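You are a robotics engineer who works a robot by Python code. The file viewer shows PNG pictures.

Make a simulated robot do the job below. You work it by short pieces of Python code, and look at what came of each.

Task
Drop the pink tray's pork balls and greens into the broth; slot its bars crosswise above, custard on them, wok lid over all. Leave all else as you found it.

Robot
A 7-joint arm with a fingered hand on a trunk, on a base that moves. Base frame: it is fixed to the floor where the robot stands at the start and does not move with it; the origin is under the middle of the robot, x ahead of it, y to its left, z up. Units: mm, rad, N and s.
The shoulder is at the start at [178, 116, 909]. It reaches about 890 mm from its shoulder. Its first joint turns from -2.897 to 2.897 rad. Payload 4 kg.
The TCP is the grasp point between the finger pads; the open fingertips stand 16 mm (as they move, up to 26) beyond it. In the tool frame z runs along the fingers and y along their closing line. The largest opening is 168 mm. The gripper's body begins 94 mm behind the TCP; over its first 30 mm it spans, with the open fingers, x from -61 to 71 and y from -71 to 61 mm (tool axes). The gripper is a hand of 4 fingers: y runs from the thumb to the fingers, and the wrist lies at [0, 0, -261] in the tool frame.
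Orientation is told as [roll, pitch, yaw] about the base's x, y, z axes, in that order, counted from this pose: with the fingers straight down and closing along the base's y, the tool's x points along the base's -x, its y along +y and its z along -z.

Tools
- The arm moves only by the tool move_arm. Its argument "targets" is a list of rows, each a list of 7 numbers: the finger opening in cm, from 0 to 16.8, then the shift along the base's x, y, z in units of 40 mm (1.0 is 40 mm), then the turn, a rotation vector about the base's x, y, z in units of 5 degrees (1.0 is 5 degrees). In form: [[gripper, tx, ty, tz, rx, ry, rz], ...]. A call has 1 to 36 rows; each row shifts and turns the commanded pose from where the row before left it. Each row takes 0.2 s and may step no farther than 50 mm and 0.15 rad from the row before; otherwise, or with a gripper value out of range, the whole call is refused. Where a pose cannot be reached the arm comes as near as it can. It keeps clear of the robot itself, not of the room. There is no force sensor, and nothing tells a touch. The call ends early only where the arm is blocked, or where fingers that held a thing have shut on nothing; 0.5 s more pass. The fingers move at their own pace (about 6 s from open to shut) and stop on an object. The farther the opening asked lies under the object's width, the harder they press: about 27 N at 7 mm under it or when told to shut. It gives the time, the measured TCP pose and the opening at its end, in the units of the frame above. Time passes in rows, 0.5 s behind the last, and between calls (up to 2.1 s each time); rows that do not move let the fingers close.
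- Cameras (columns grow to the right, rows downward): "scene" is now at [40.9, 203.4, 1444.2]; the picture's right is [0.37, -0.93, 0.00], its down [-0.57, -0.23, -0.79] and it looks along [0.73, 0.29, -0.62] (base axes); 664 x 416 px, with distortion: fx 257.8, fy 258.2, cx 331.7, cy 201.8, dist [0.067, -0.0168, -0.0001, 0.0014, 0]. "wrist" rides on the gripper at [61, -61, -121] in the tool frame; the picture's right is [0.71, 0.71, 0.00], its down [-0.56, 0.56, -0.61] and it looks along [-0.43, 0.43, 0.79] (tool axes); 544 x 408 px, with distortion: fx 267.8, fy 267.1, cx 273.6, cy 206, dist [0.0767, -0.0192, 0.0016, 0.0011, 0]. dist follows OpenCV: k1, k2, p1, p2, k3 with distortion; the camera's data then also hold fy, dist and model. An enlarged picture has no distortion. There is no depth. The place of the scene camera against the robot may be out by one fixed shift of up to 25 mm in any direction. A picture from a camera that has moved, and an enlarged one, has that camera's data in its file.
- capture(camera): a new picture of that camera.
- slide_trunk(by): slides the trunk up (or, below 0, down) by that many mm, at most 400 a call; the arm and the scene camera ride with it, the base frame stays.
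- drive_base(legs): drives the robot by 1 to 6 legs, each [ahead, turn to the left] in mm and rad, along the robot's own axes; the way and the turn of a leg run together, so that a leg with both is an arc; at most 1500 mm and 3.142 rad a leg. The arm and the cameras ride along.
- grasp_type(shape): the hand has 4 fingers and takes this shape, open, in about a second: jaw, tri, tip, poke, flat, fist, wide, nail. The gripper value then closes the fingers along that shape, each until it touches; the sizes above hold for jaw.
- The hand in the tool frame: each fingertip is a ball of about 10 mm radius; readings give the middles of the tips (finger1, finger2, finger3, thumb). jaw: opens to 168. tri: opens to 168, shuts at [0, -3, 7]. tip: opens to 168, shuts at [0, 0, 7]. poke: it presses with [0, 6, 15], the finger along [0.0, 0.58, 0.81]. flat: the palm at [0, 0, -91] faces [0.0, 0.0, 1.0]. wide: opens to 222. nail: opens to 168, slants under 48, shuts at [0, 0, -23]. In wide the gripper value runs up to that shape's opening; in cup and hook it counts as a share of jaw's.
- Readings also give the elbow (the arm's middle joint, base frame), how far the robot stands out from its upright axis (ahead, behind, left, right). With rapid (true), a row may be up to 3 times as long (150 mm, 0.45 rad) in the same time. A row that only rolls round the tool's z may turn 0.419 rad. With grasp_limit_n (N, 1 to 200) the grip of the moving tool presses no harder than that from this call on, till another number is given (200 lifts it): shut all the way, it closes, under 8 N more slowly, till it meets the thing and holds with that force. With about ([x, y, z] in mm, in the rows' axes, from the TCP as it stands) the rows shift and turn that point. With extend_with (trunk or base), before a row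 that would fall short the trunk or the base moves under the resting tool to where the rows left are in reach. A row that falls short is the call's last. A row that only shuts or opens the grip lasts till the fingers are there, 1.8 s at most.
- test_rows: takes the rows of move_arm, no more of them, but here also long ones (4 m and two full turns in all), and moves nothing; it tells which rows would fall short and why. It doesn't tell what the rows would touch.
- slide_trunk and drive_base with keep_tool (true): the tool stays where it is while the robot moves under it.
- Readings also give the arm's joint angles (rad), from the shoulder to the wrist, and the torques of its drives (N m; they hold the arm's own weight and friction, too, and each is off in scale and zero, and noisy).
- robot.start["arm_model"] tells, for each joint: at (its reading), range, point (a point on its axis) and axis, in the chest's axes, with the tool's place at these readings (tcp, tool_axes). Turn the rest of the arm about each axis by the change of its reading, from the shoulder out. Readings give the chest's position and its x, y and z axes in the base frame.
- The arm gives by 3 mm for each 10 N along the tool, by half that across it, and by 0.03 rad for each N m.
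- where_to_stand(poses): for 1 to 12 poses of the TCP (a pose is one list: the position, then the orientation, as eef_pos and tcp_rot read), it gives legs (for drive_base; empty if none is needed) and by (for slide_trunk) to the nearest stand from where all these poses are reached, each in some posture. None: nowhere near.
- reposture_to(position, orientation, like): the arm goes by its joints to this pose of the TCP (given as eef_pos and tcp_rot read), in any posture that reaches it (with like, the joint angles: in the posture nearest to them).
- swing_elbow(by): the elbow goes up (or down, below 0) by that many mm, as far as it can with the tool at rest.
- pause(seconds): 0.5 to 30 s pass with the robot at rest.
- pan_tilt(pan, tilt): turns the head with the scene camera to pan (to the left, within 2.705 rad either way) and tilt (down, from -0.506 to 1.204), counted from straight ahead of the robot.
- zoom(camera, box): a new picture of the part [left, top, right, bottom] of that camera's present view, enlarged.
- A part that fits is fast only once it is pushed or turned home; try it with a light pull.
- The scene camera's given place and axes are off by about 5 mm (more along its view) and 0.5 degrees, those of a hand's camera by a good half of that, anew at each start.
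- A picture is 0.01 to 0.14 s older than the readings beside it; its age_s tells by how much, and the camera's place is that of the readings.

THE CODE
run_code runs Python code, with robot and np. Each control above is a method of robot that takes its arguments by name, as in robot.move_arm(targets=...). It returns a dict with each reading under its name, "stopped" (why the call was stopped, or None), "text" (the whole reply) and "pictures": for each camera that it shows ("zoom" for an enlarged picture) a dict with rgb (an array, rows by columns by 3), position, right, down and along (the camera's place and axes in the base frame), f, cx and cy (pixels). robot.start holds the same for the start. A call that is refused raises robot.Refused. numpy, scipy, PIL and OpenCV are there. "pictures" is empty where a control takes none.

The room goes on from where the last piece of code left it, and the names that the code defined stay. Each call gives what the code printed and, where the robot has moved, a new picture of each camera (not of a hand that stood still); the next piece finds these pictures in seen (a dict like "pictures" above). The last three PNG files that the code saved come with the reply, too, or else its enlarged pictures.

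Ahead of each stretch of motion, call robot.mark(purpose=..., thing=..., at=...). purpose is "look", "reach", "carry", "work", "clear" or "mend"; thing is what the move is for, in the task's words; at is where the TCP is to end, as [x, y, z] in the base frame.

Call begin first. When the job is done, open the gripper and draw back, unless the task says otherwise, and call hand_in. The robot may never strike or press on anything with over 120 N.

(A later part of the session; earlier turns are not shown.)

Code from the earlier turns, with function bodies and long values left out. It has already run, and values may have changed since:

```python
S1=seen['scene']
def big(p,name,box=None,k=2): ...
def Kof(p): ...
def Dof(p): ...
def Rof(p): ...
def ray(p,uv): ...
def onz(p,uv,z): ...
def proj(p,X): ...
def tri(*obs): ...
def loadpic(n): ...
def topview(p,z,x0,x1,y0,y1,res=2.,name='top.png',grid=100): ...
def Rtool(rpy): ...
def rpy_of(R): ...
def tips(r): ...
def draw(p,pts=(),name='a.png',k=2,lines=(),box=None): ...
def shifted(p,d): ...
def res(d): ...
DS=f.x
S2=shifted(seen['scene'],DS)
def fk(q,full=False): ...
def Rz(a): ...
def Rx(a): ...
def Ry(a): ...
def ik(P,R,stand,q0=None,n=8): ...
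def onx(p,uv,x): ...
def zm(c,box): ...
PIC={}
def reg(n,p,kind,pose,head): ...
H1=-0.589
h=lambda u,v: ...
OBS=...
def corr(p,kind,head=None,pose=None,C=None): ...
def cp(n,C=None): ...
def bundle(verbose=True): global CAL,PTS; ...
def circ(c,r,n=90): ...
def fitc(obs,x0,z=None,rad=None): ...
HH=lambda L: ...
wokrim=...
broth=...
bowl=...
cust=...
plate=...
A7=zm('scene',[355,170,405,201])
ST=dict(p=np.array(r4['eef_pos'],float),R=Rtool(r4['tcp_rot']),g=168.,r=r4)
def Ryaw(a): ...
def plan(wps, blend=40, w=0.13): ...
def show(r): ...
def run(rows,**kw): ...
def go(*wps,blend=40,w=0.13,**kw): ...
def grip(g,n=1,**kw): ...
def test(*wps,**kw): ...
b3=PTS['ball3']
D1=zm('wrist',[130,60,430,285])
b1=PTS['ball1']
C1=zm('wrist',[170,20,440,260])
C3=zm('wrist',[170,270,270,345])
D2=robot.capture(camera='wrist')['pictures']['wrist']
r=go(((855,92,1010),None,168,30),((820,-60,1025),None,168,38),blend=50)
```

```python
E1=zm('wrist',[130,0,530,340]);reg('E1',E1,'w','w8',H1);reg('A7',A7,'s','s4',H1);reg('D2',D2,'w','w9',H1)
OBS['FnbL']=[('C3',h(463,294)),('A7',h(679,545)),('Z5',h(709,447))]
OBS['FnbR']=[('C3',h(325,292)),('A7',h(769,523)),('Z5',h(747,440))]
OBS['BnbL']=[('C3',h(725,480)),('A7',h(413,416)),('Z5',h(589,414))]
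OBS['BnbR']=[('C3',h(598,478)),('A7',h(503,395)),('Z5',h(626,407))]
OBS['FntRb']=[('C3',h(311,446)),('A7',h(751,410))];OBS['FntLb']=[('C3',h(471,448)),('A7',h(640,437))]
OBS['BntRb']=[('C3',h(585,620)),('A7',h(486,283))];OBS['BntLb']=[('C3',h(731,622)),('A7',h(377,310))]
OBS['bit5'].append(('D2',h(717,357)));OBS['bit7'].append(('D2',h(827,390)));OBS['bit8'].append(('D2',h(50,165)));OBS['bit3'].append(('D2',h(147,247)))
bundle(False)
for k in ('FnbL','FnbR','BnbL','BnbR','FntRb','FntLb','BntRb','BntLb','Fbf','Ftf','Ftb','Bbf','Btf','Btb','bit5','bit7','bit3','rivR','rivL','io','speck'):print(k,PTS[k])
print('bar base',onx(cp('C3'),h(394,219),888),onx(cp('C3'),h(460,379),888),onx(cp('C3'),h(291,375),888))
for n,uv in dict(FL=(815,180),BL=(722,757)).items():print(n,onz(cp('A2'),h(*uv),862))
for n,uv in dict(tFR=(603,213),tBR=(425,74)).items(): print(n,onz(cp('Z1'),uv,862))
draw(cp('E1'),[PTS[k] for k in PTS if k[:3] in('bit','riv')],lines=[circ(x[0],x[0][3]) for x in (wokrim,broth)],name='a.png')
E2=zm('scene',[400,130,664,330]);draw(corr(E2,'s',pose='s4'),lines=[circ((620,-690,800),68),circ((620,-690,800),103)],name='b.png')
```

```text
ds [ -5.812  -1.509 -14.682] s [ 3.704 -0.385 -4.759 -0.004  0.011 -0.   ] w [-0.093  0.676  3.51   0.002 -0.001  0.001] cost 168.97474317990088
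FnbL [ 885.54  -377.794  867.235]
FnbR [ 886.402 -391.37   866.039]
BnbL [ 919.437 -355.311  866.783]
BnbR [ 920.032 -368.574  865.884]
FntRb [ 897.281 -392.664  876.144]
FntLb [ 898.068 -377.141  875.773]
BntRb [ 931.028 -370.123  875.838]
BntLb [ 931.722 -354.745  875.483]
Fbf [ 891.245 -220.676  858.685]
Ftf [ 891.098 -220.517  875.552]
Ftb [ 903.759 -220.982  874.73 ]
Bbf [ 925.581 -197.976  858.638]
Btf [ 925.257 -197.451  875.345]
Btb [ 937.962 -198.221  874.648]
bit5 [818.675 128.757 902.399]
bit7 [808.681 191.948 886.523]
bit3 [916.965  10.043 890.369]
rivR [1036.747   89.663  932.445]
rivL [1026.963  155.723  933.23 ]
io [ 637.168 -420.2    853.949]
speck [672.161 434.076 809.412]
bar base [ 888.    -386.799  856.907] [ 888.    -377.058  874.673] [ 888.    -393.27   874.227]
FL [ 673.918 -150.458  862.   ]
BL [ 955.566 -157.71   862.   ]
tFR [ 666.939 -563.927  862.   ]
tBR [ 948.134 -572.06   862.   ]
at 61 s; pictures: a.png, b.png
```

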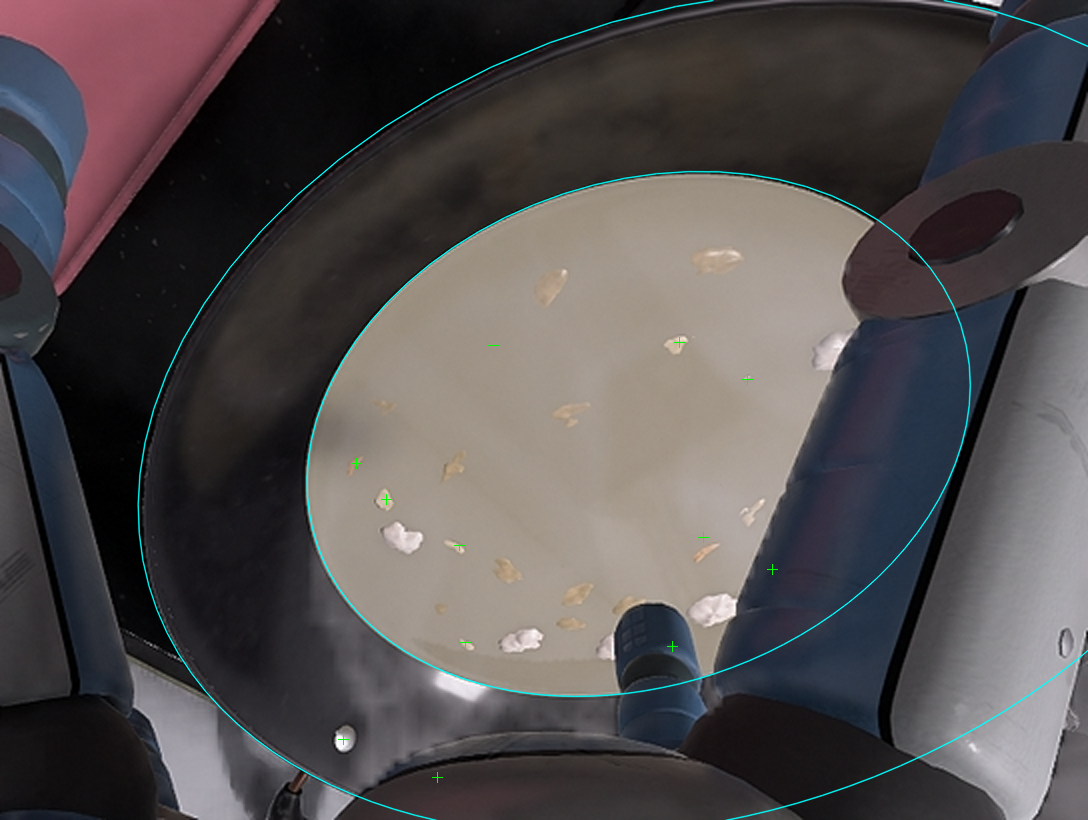

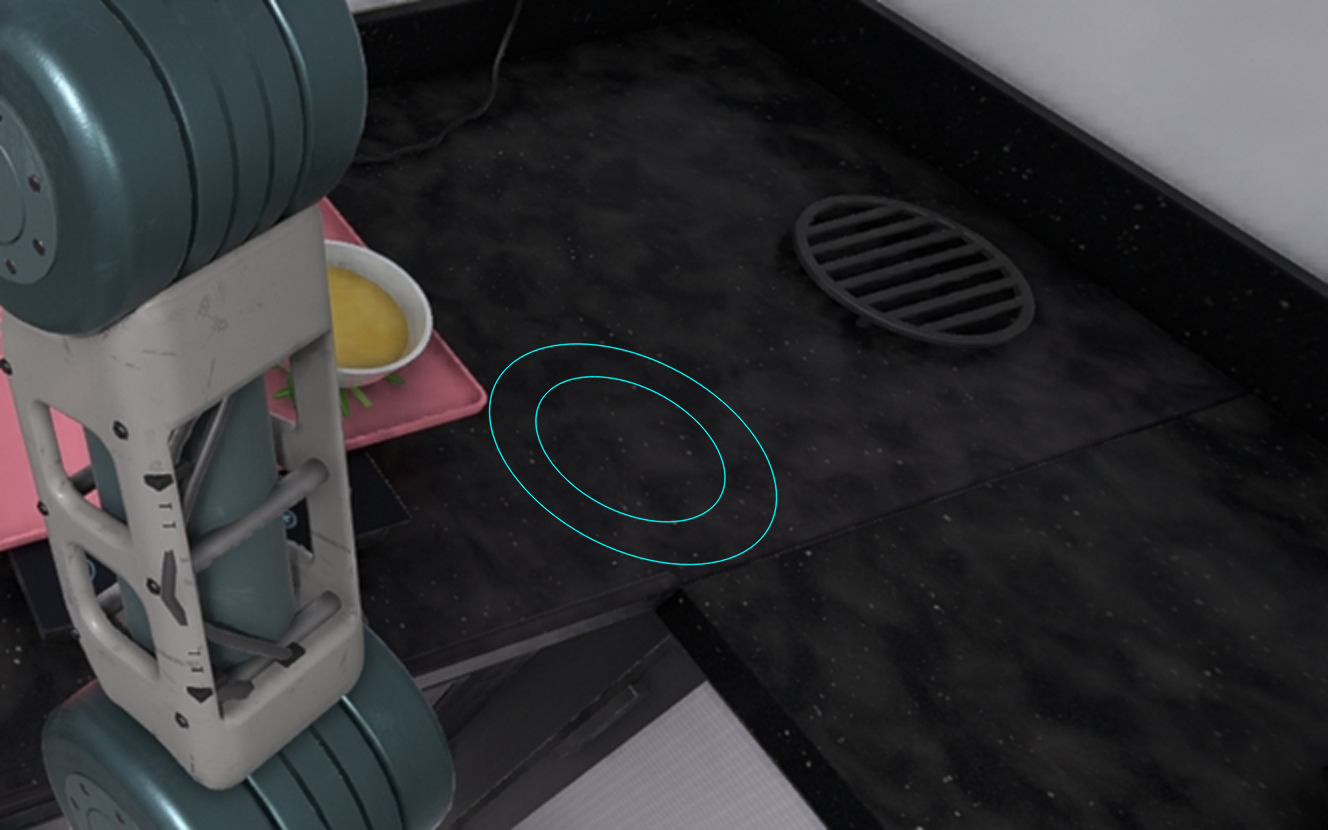

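```python
for k in ('bit5','bit7','bit8','bit3'): OBS[k]=[o for o in OBS[k] if o[0]!='D2']
del PIC['D2'];OBS['rivR'].append(('E1',h(345,739)))
bundle(False)
print('cooker corner',tri((cp('A1'),h(1191,741)),(cp('Z4'),h(1087,720))))
robot.mark(purpose="reach", thing="custard", at=[758,-485,895])
show(robot.grasp_type(shape='jaw'));ST['g']=168
r=go(((765,-440,1010),Ryaw(-15),162,40),((759,-485,955),Ryaw(-20),None,25),blend=70)
F1=zm('wrist',[110,10,430,290]);reg('F1',F1,'w','w10',H1)
draw(cp('F1'),lines=[circ(x[0],x[0][3]) for x in (bowl,cust)],name='a.png')
```

```text
ds [ -5.221  -1.671 -14.536] s [ 3.077 -0.304 -4.45  -0.003  0.011  0.001] w [ 0.294  1.458  3.717 -0.     0.     0.001] cost 36.74487216409068
cooker corner (array([ 598.599, -453.481,  854.817]), array([0.352, 0.352]))
t 61.6 stop None pos [820.0, -60.8, 1024.0] err [ 0.  -0.8 -1. ] roterr [ 0.17 -0.06 -0.29] open 166.9 
 tips [[95.1, -0.1, 5.8], [-0.2, 93.3, 6.7], [-94.1, -0.1, 5.4], [0.3, -93.3, 6.4]] 
 q [-0.67, -0.194, 0.307, 1.553, -0.009, 1.278, -1.285] tq [0.34, -0.05, -9.34, -6.59, 0.07, 0.05, -0.04] chest [220.9, -149.2, 1093.4]
t 65.1 stop None pos [757.4, -484.3, 956.8] err [-1.6  0.7  1.8] roterr [ 0.21 -0.26  0.  ] open 161.8 
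 tips [[90.8, 0.3, 7.3], [0.5, 89.9, 6.7], [-90.7, -0.1, 6.9], [0.2, -90.3, 7.2]] 
 q [-0.031, -0.002, 0.403, 1.658, -0.01, 1.079, -1.772] tq [0.03, -0.23, -10.04, -6.05, 0.13, -0.11, -0.07] chest [220.7, -149.2, 1093.4]
at 65 s; pictures: scene, wrist, a.png
```

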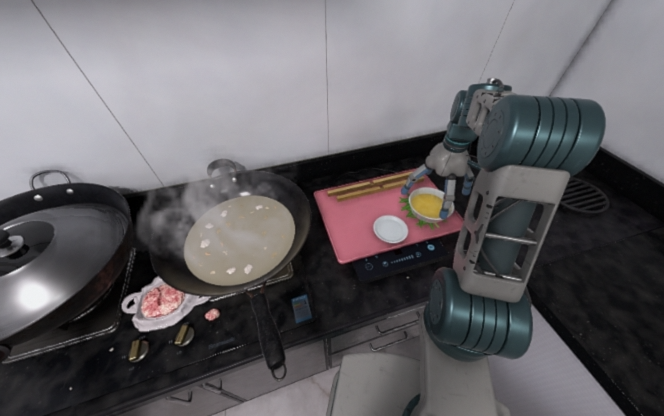

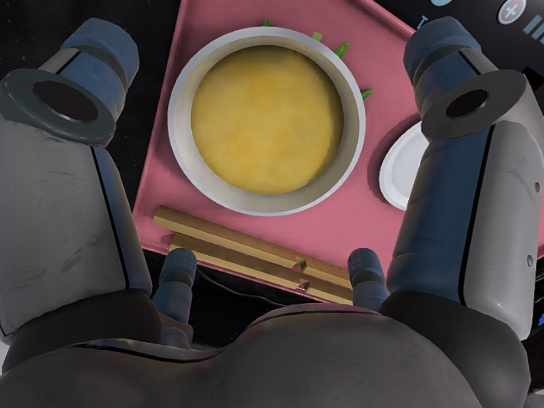

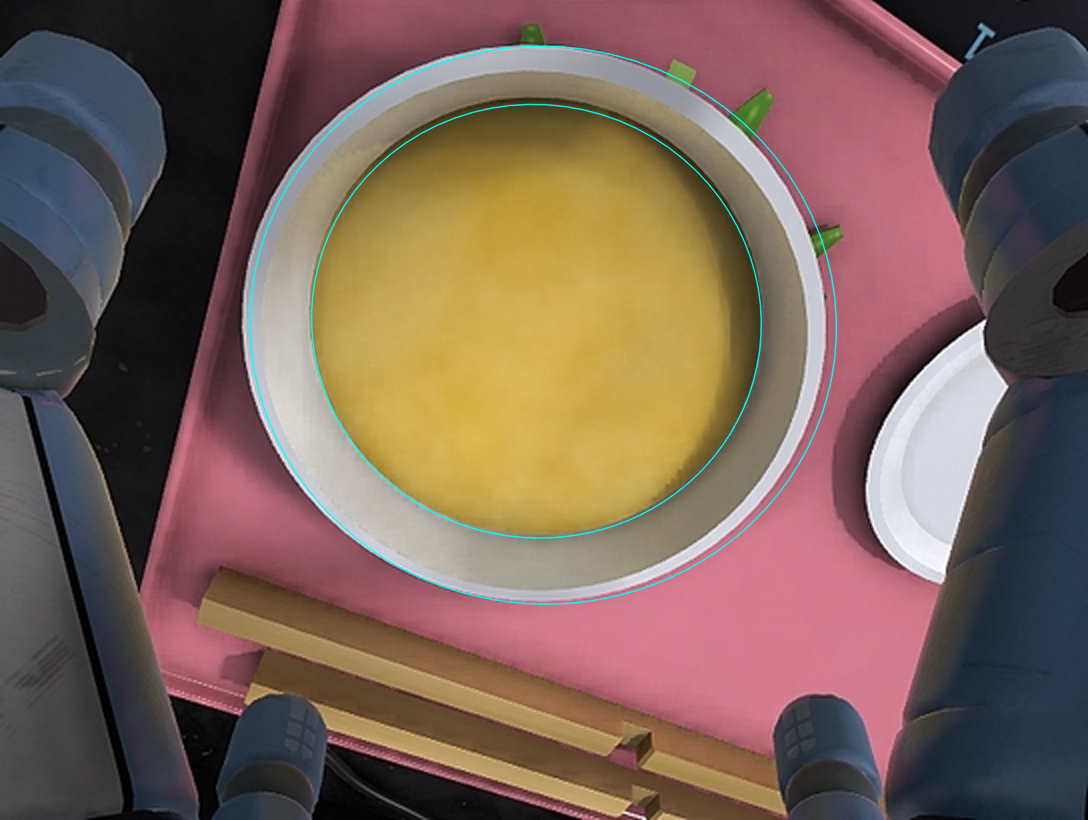

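```python
OBS['stem'].append(('F1',h(684,65)));OBS['la'].append(('F1',h(771,93)));OBS['lb'].append(('F1',h(842,232)))
OBS['FRbf']=[('F1',h(221,566))];OBS['FRtf']=[('F1',h(203,597)),('Z5',h(1201,307))];OBS['FRtb']=[('F1',h(197,623)),('Z5',h(1182,291))];del OBS['FRbf']
OBS['BRtf']=[('F1',h(251,681)),('Z5',h(1080,279))]
OBS['FnbR'].append(('F1',h(622,721)));OBS['FnbL'].append(('F1',h(652,732)))
bundle(False)
for k in ('FRtf','FRtb','BRtf','stem','la','lb'):print(k,PTS[k])
bowl=fitc([(cp('Z4'),HH([(531,170),(570,105),(660,66),(770,56),(900,72),(1020,123),(1093,215),(1040,297),(870,338),(700,312),(570,245)])),(cp('A1'),HH([(868,290),(885,238),(925,205),(885,355),(950,415),(1070,452),(1100,205),(1160,235)])),(cp('F1'),HH([(243,315),(530,45),(825,335),(540,602),(325,125),(742,128),(750,510),(325,515)]))],[740,-490,900,75]);print('bowl rim',bowl)
for z in (857,859,861,863): print(fitc([(cp('Z4'),HH([(600,355),(680,402),(760,423),(840,428),(920,417),(990,385)])),(cp('A1'),HH([(950,450),(1010,474),(1080,478)]))],[740,-490,860,60],z=z))
G1=zm('scene',[350,245,450,308]);reg('G1',G1,'s','s4',H1);reg('E2',E2,'s','s4',H1)
draw(cp('G1'),[onz(cp('Z1'),(411,398),z) for z in (790,800,810)],'a.png')
print('corner',tri((cp('E2'),h(682,588)),(corr(S1,'s',0,'s1'),(457,214))), tri((cp('E2'),h(682,588)),(corr(shifted(S2,-DS),'s',0),(347,10))))
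```

```text
ds [ -5.38   -1.809 -14.23 ] s [ 2.884 -0.226 -4.356 -0.002  0.01   0.001] w [ 0.423  1.478  3.748 -0.     0.001  0.001] cost 39.31109496057795
FRtf [ 882.723 -549.255  874.662]
FRtb [ 893.367 -548.976  875.668]
BRtf [ 916.265 -526.892  873.7  ]
stem [ 689.96  -480.858  857.568]
la [ 685.896 -459.81   858.339]
lb [ 703.42  -426.681  860.277]
bowl rim (array([ 758.7, -486.3,  897.6,   67.7]), 0.79)
(array([ 765.8, -492.3,  857. ,   55. ]), 2.09)
(array([ 763.6, -490.4,  859. ,   55. ]), 1.51)
(array([ 761.6, -488.6,  861. ,   55.2]), 0.94)
(array([ 760.1, -487.2,  863. ,   55.7]), 0.4)
corner (array([ 507.222, -626.45 ,  811.466]), array([1.408, 1.408])) (array([ 510.976, -638.224,  796.438]), array([2.454, 2.454]))
at 65 s; pictures: a.png
```

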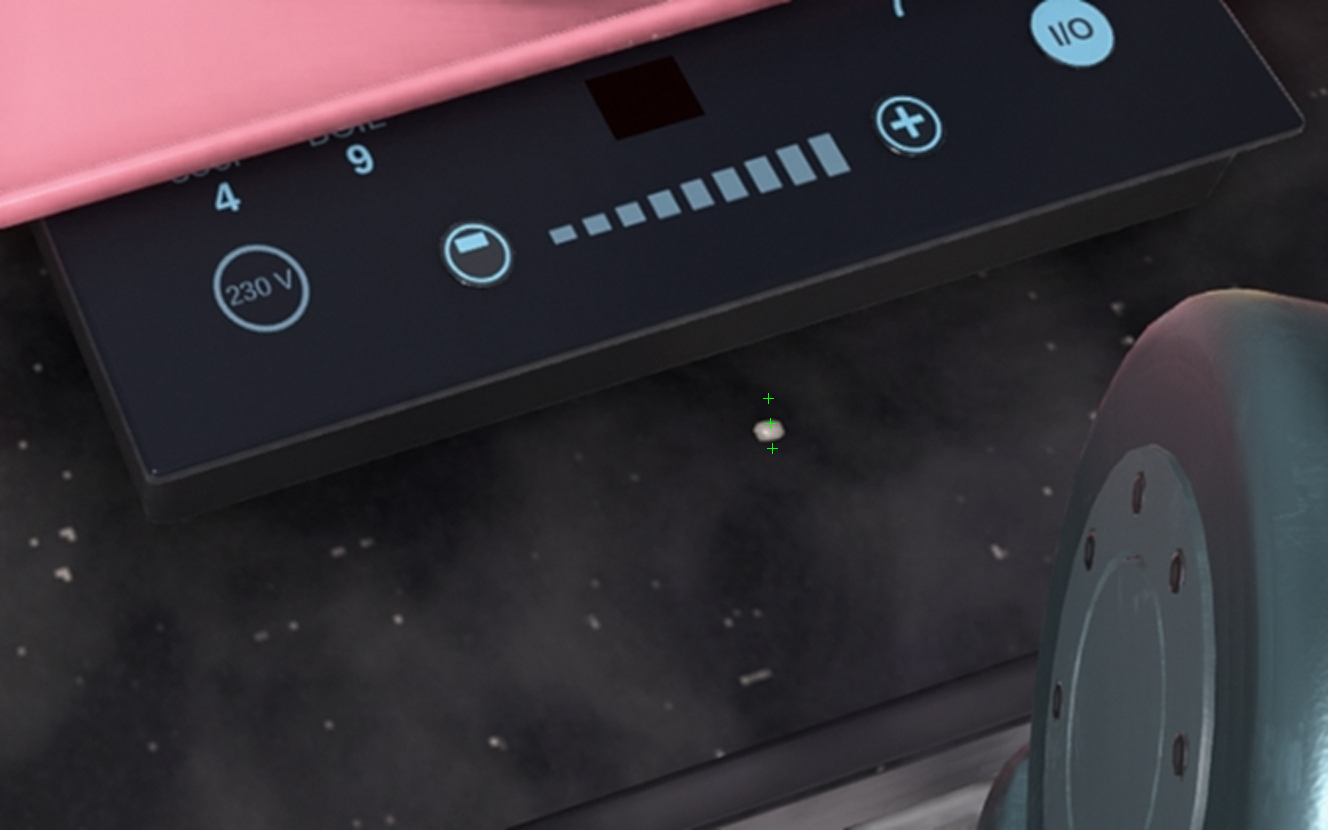

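```python
r=go(((760.5,-486.8,893.5),None,156,18))
r=grip(0,2,grasp_limit_n=20);gb=r
assert 120<r['opening']<142
robot.mark(purpose="carry", thing="custard", at=[625,-690,834])
r=go(((760.5,-486.8,930),None,None,10))
F2=zm('wrist',[90,10,450,320]);big(F2,'a.png')
G2=zm('scene',[375,160,485,240]);d=np.array(r['eef_pos'])-gb['eef_pos'];draw(corr(G2,'s',pose='s4'),tips(r),lines=[circ(bowl[0][:3]+d,bowl[0][3])],name='b.png')
```

```text
t 66.8 stop None pos [758.7, -485.3, 894.0] err [-1.8  1.5  0.5] roterr [ 0.18 -0.19  0.18] open 156.5 
 tips [[87.0, 0.3, 7.4], [-0.3, 86.8, 7.1], [-87.3, 0.5, 6.9], [-0.8, -86.8, 7.9]] 
 q [-0.026, -0.009, 0.518, 1.717, -0.007, 0.904, -1.773] tq [0.58, -0.04, -10.68, -5.67, 0.11, -0.12, -0.05] chest [220.8, -149.3, 1093.4]
t 69.1 stop None pos [758.8, -485.1, 893.9] err [-1.7  1.7  0.4] roterr [ 0.18 -0.19  0.18] open 126.8 
 tips [[75.2, 0.3, 7.1], [1.1, 67.7, 6.8], [-69.9, -0.3, 6.9], [-0.4, -74.0, 7.6]] 
 q [-0.026, -0.009, 0.518, 1.717, -0.007, 0.902, -1.773] tq [0.87, 0.34, -10.6, -5.92, 0.1, 0.06, -0.02] chest [220.9, -149.3, 1093.4]
t 70.8 stop None pos [759.5, -485.3, 930.9] err [-1.   1.5  0.9] roterr [ 0.18 -0.19  0.18] open 126.8 
 tips [[75.2, 0.3, 7.1], [1.1, 67.7, 6.8], [-69.9, -0.3, 6.9], [-0.4, -74.0, 7.6]] 
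 q [-0.066, 0.049, 0.452, 1.679, -0.009, 1.009, -1.789] tq [0.13, -0.22, -11.19, -6.98, 0.14, 0.18, 0.0] chest [221.1, -149.4, 1093.1]
at 71 s; pictures: scene, wrist, a.png, b.png
```

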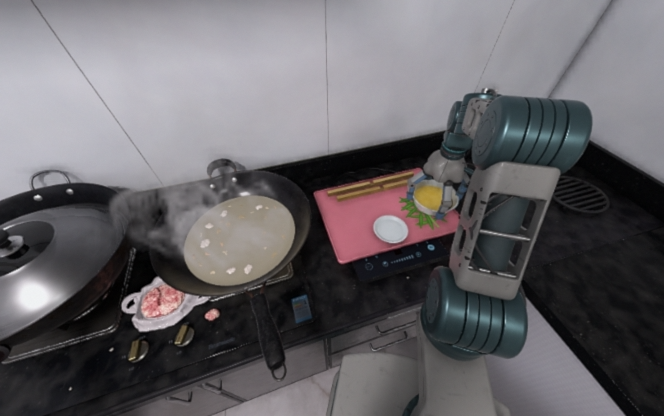

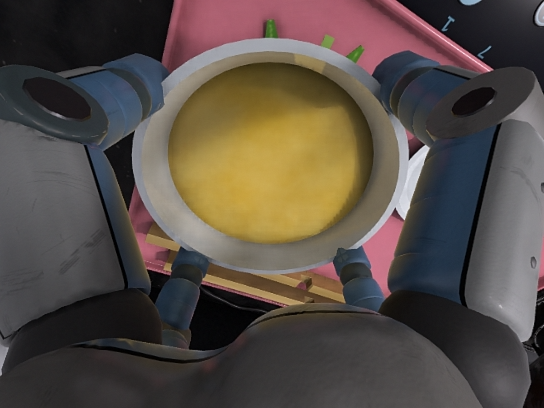

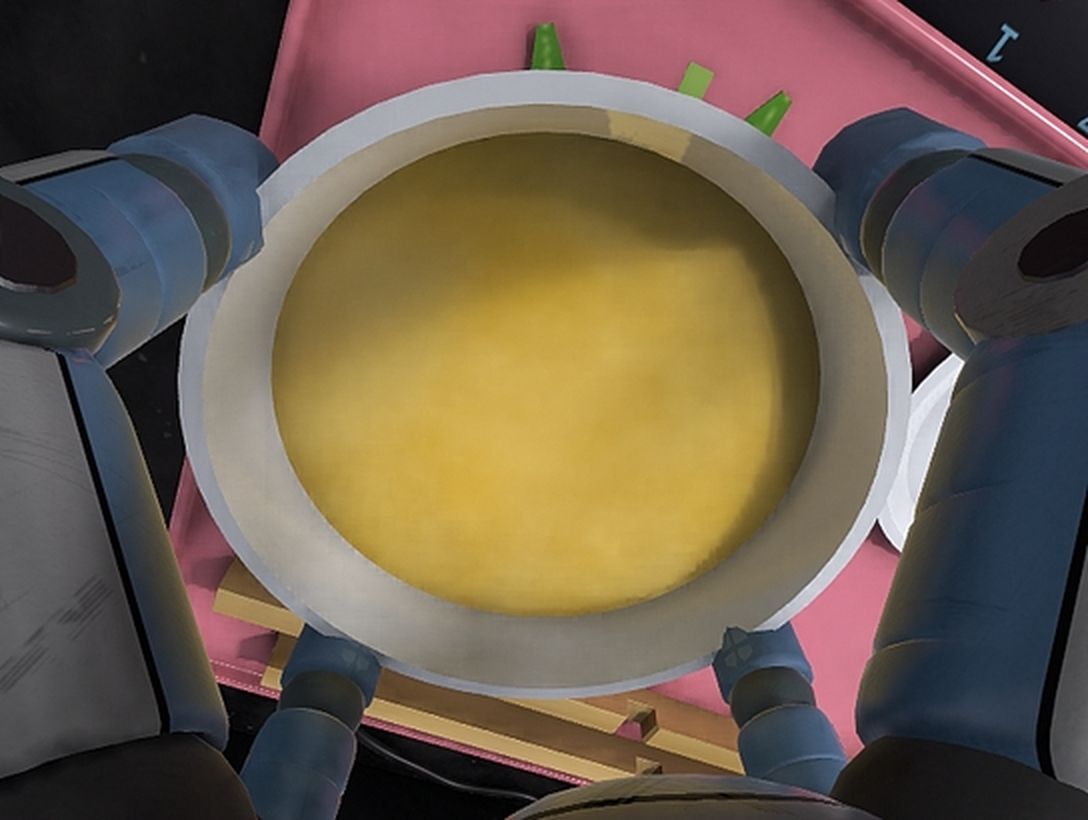

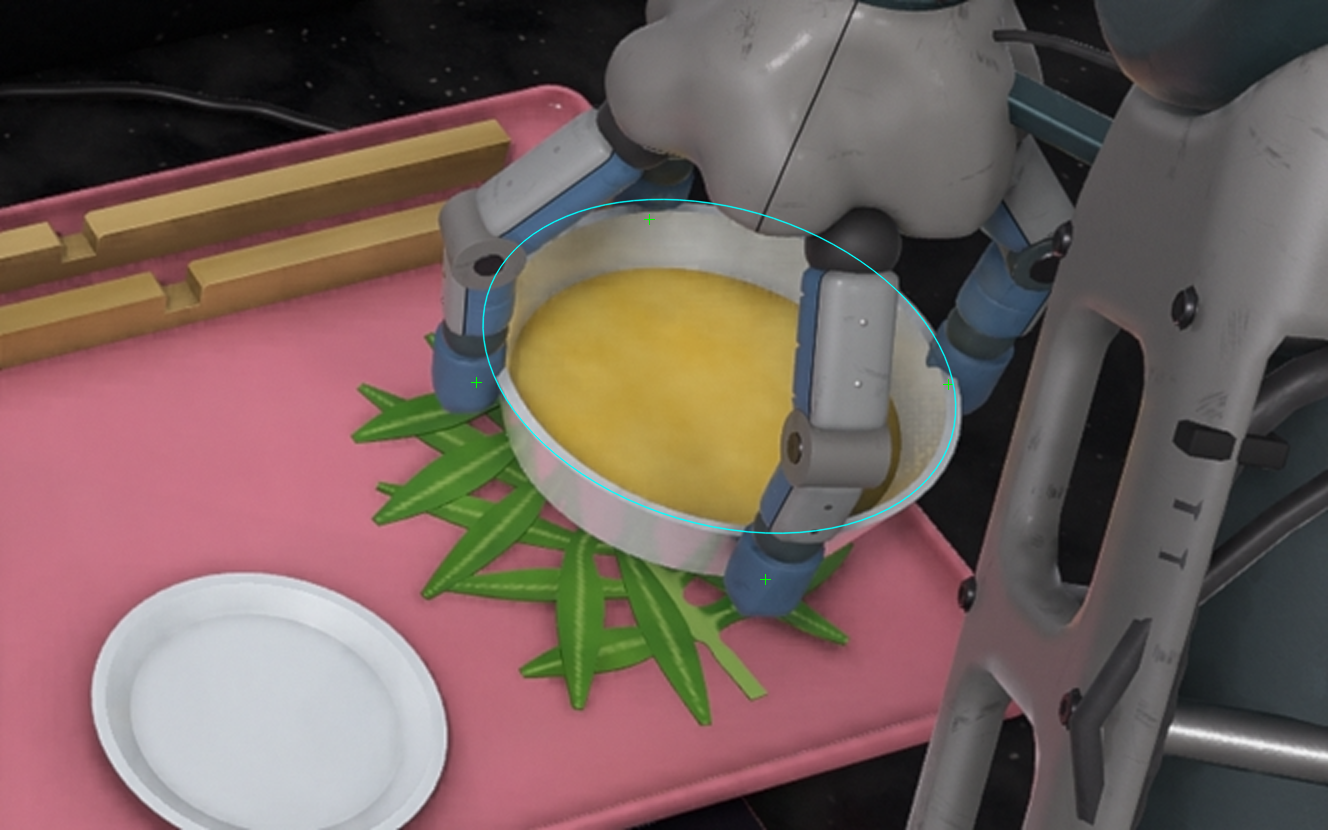

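```python
r=go(((627,-695,925),Ryaw(-35),None,22),((627,-695,848),None,None,14),((627,-695,837),None,None,5),blend=25)
G2=zm('scene',[375,160,485,240]);reg('G2',G2,'s','s4',H1);big(G2,'a.png')
G3=zm('scene',[440,170,570,280]);big(G3,'b.png')
```

```text
t 75.4 stop None pos [625.9, -694.4, 836.1] err [-1.1  0.6 -0.9] roterr [-0.07 -0.09  0.05] open 126.6 
 tips [[75.2, 0.3, 7.1], [1.1, 67.7, 6.8], [-69.9, -0.3, 6.9], [-0.4, -74.0, 7.6]] 
 q [0.264, 0.152, 0.794, 1.463, -0.002, 0.881, -1.965] tq [0.33, 0.22, -13.58, -6.15, 0.08, -0.05, -0.06] chest [220.8, -149.5, 1093.1]
at 75 s; pictures: scene, wrist, a.png, b.png
```

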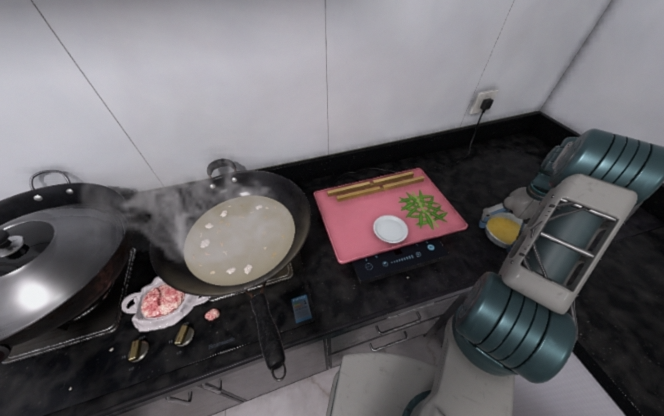

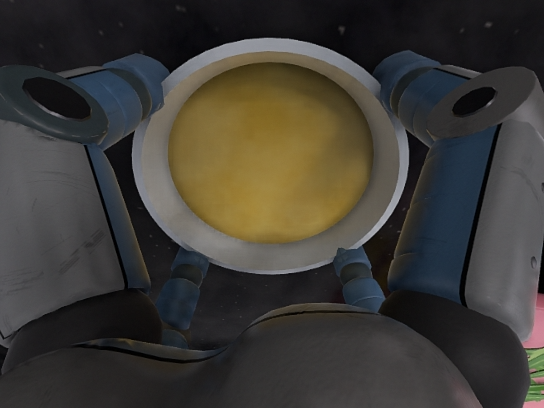

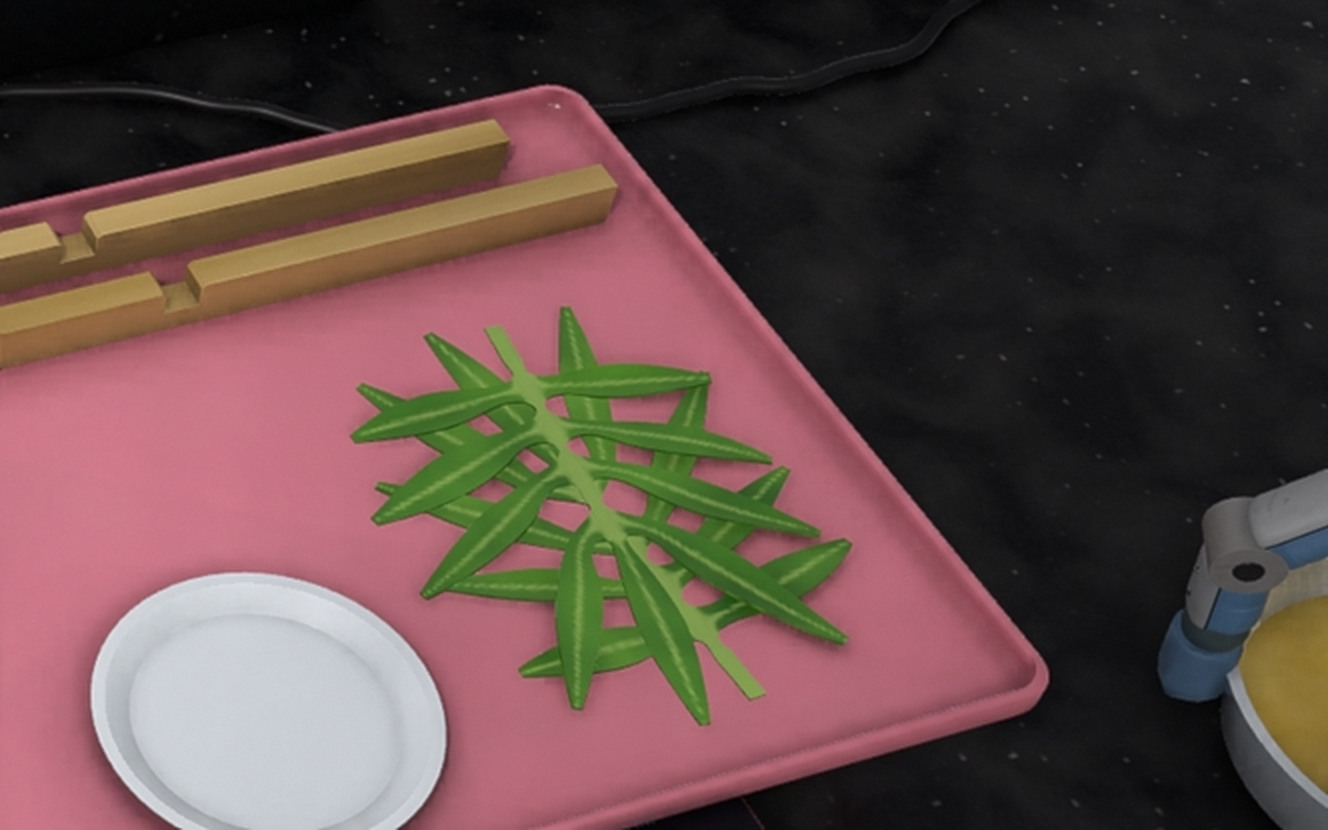

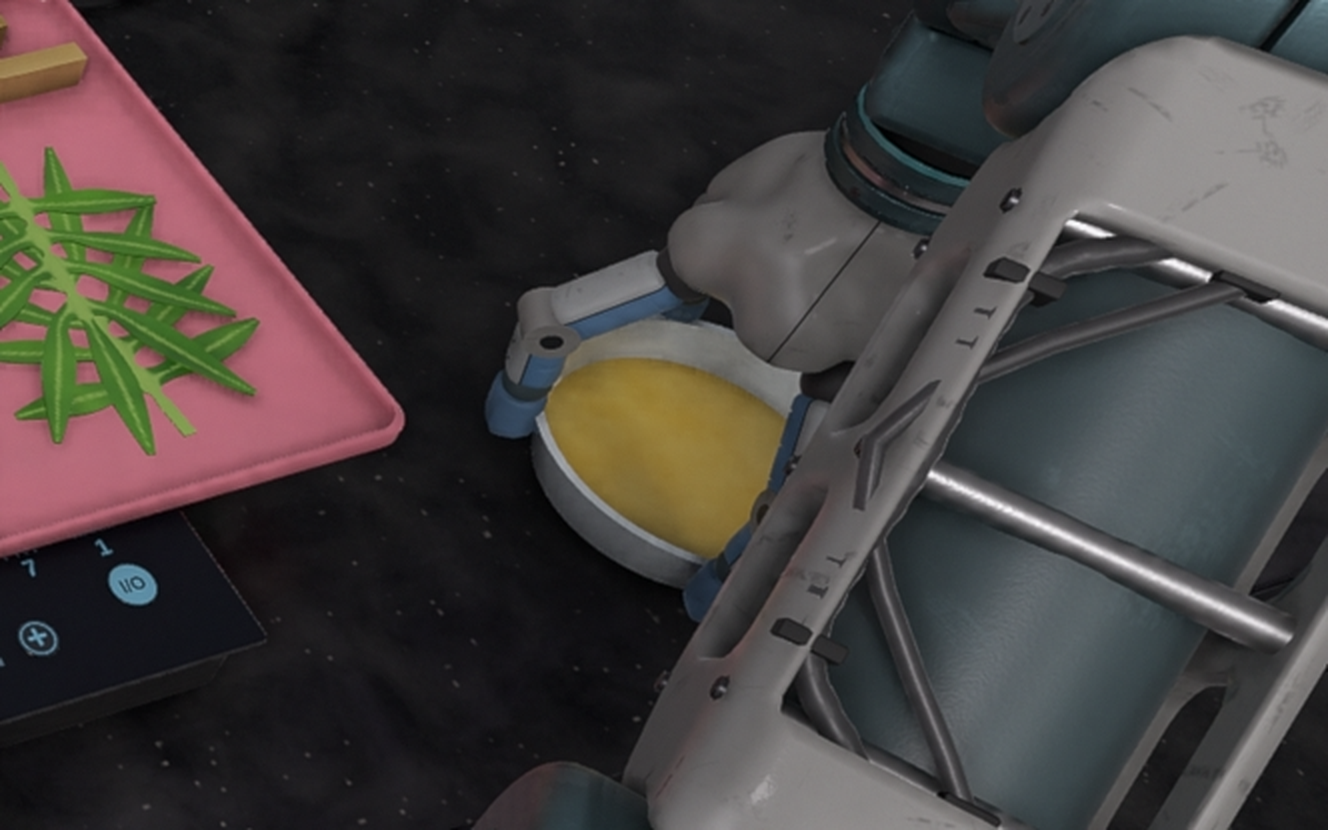

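```python
def settle(step,n,thr=1.2):
    t0=np.array(ST['r']['joint torques'])
    for i in range(n):
        r=run([[ST['g']/10,0,0,-step/40,0,0,0]]);d=np.array(r['joint torques'])-t0
        if d[2]+d[3]>thr: print('contact',d);return r
    print('no contact');return r
r=settle(2.0,5,1.6)
```

```text
t 76.2 stop None pos [624.3, -693.5, 835.1] err [-2.7  1.5  0.1] roterr [ 0.03 -0.16  0.05] open 126.7 
 tips [[75.2, 0.3, 7.1], [1.1, 67.7, 6.8], [-69.9, -0.3, 6.9], [-0.4, -74.0, 7.6]] 
 q [0.264, 0.152, 0.801, 1.454, -0.003, 0.887, -1.963] tq [0.74, -0.22, -11.87, -5.52, -0.04, 0.07, 0.01] chest [220.7, -149.4, 1093.1]
contact [ 0.41 -0.44  1.71  0.63 -0.12  0.12  0.07]
at 76 s; pictures: scene, wrist
```

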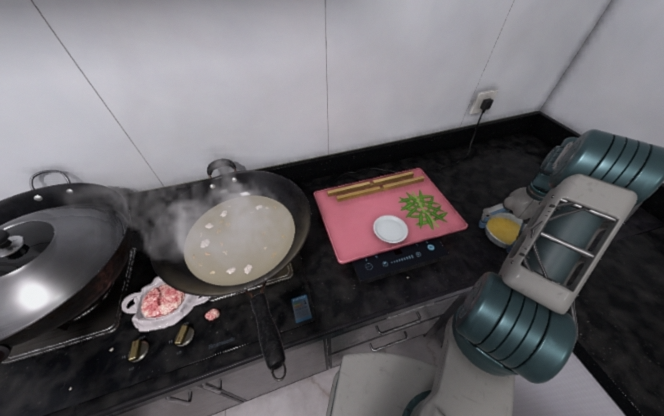

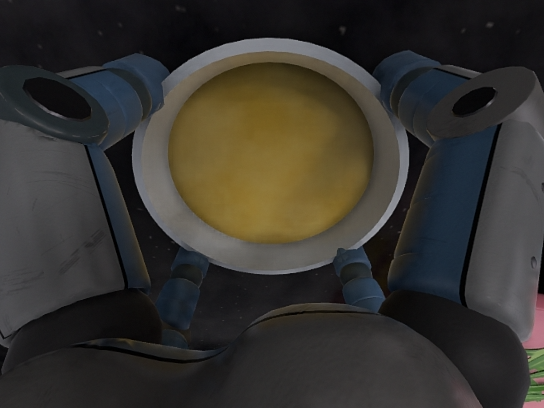

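```python
BOWL_TCP=np.array(r['eef_pos'])
im=topview(cp('G2'),859,660,880,-590,-370,res=0.25,name='a.png',grid=20)
gc=onz(cp('G2'),h(598,508),859);print(gc)
robot.mark(purpose="clear", thing="custard", at=[627,-695,930])
r=grip(158,1)
G3=zm('wrist',[90,10,450,320]);reg('G3',G3,'w','w11',H1);big(G3,'b.png')
robot.mark(purpose="reach", thing="greens", at=[float(gc[0]),float(gc[1]),874])
r=go(((626,-695,880),None,None,18),((635,-680,940),None,95,28),((gc[0],gc[1],945),Ryaw(-45),95,30),((gc[0],gc[1],925),None,95,15),blend=30)
G4=zm('wrist',[110,10,430,290]);reg('G4',G4,'w','w12',H1);draw(cp('G4'),tips(r)*[1,1,0]+[0,0,859],'c.png')
```

```text
[ 768.461 -474.574  859.   ]
t 77.5 stop None pos [625.8, -693.9, 834.5] err [-1.2  1.1 -0.5] roterr [ 0.03 -0.16  0.05] open 156.6 
 tips [[87.5, -0.1, 6.7], [0.5, 88.3, 6.8], [-88.4, -0.1, 6.1], [-0.3, -88.0, 7.0]] 
 q [0.264, 0.152, 0.803, 1.456, -0.003, 0.883, -1.965] tq [0.35, 0.03, -12.49, -5.76, 0.07, 0.02, -0.03] chest [220.7, -149.4, 1093.1]
t 81.1 stop None pos [767.4, -473.7, 925.6] err [-1.1  0.9  0.6] roterr [0.08 0.08 0.14] open 94.1 
 tips [[56.7, 0.1, 6.5], [0.2, 56.1, 7.3], [-56.5, -0.5, 7.2], [0.0, -56.2, 6.7]] 
 q [-0.136, 0.103, 0.469, 1.676, 0.003, 0.998, -1.347] tq [0.88, 0.21, -9.88, -6.14, -0.01, -0.08, -0.07] chest [220.7, -149.3, 1093.6]
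at 81 s; pictures: scene, wrist, a.png, b.png, c.png
```

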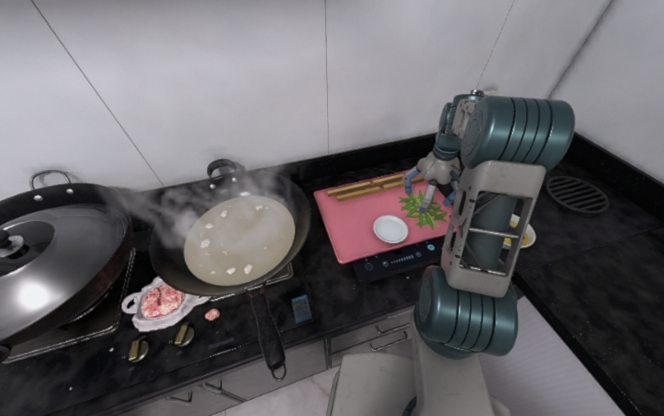

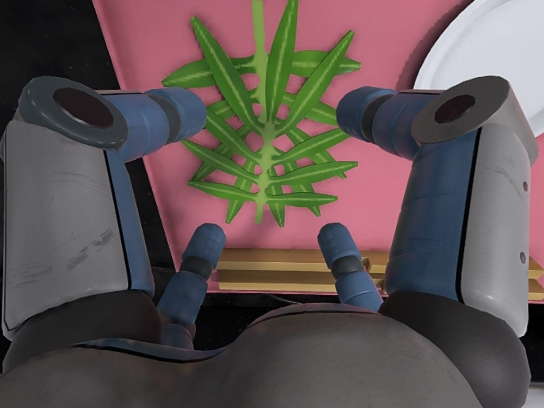

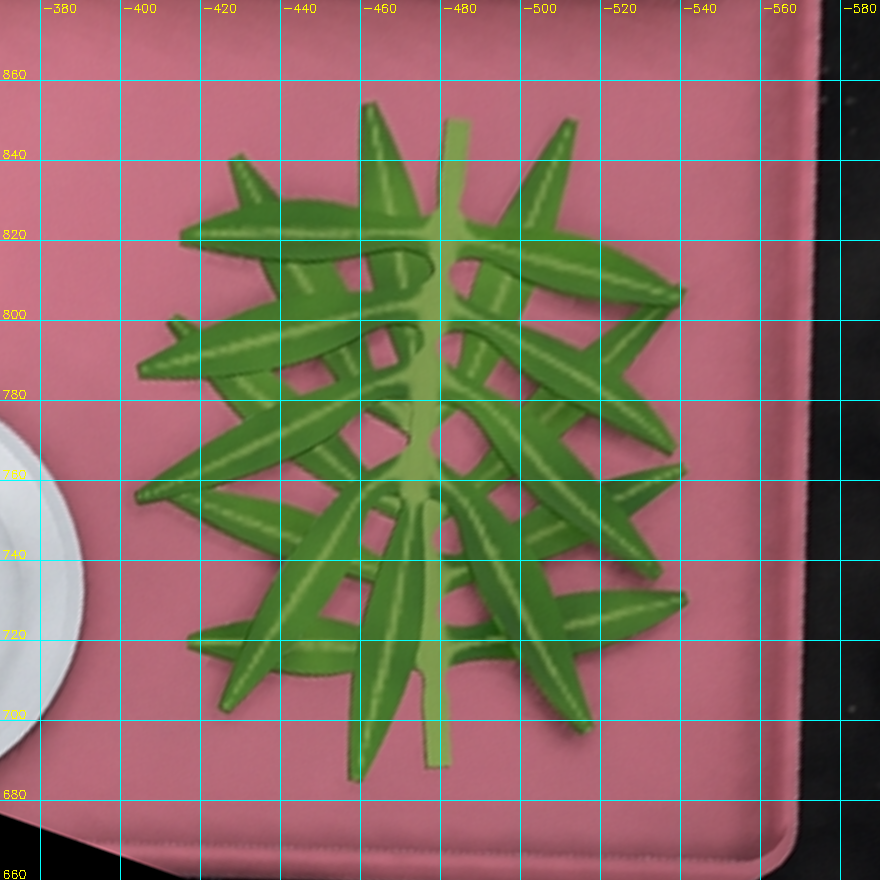

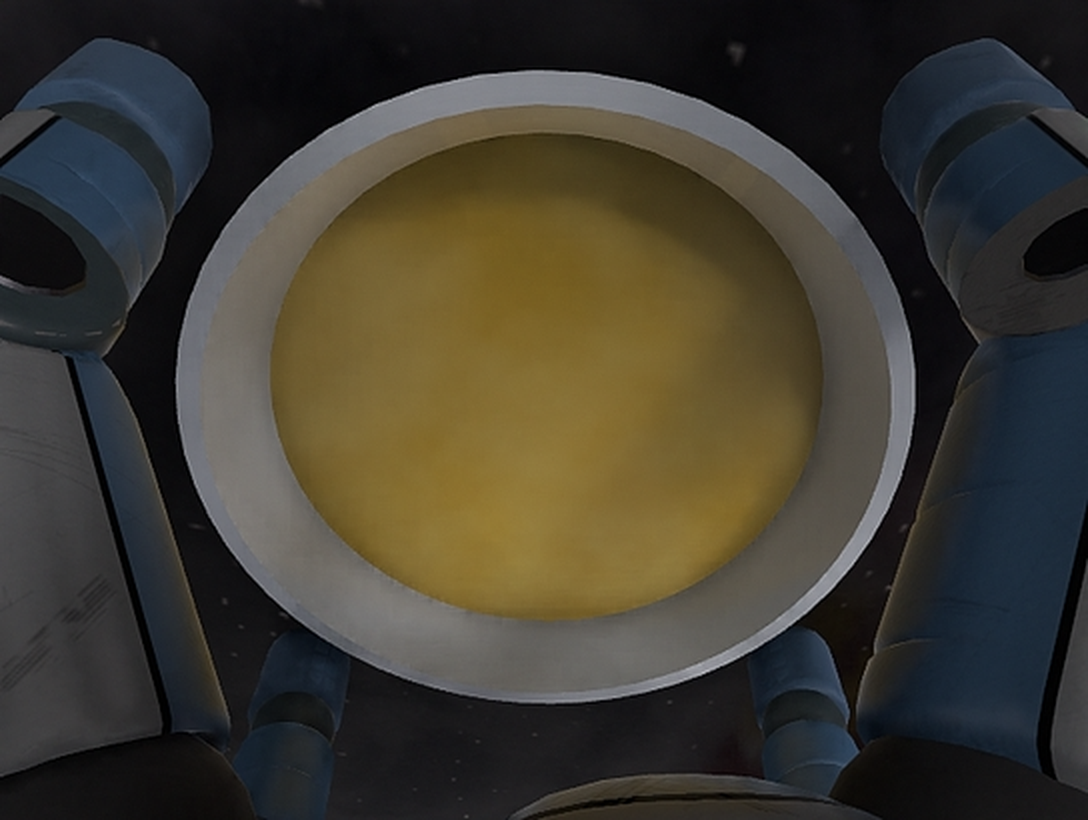

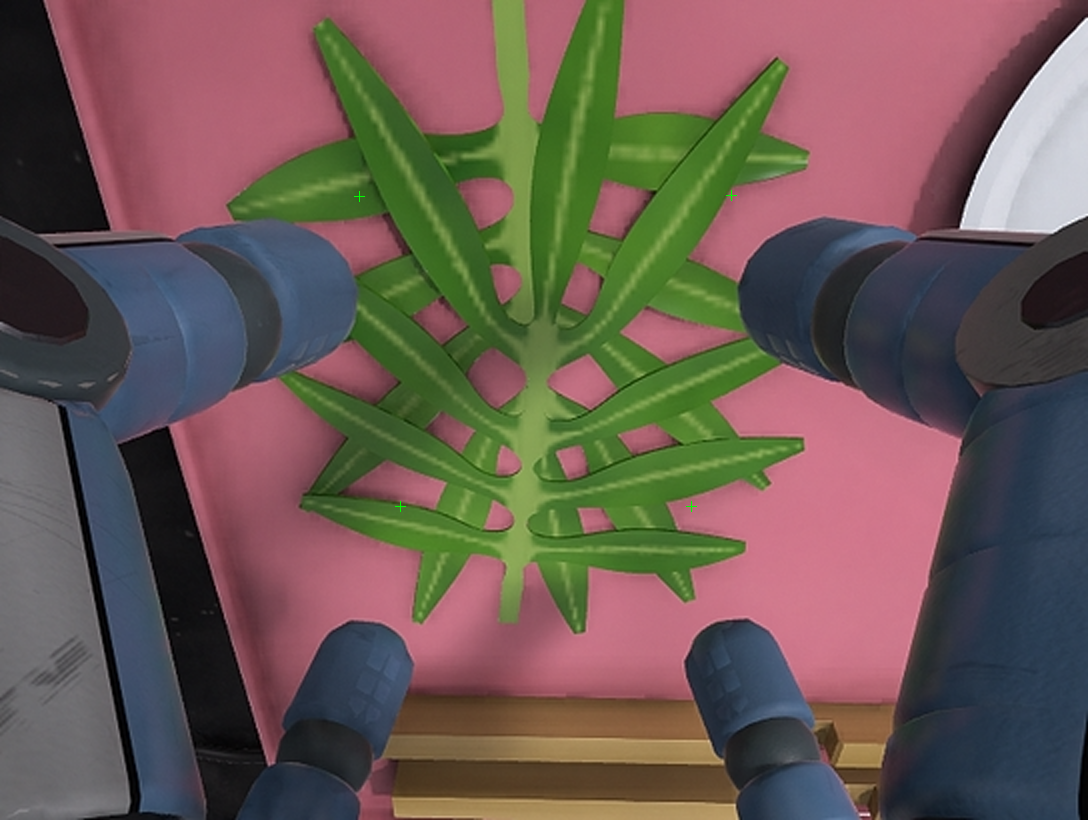

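```python
r=go(((770.5,-479.5,885),None,66,12),((770.5,-479.5,874),None,66,5),blend=0)
G5=zm('wrist',[110,40,430,300]);big(G5,'a.png')
G6=zm('scene',[375,160,485,240]);big(G6,'b.png')
```

```text
t 83.0 stop None pos [769.1, -478.5, 874.2] err [-1.4  1.   0.2] roterr [0.08 0.08 0.14] open 65.8 
 tips [[43.1, -0.1, 6.3], [-0.3, 41.7, 5.7], [-42.6, 0.6, 5.5], [0.0, -42.1, 6.4]] 
 q [-0.126, 0.101, 0.579, 1.696, 0.002, 0.869, -1.353] tq [0.33, 0.05, -10.4, -5.67, 0.04, 0.02, 0.0] chest [220.7, -149.3, 1093.6]
at 83 s; pictures: scene, wrist, a.png, b.png
```

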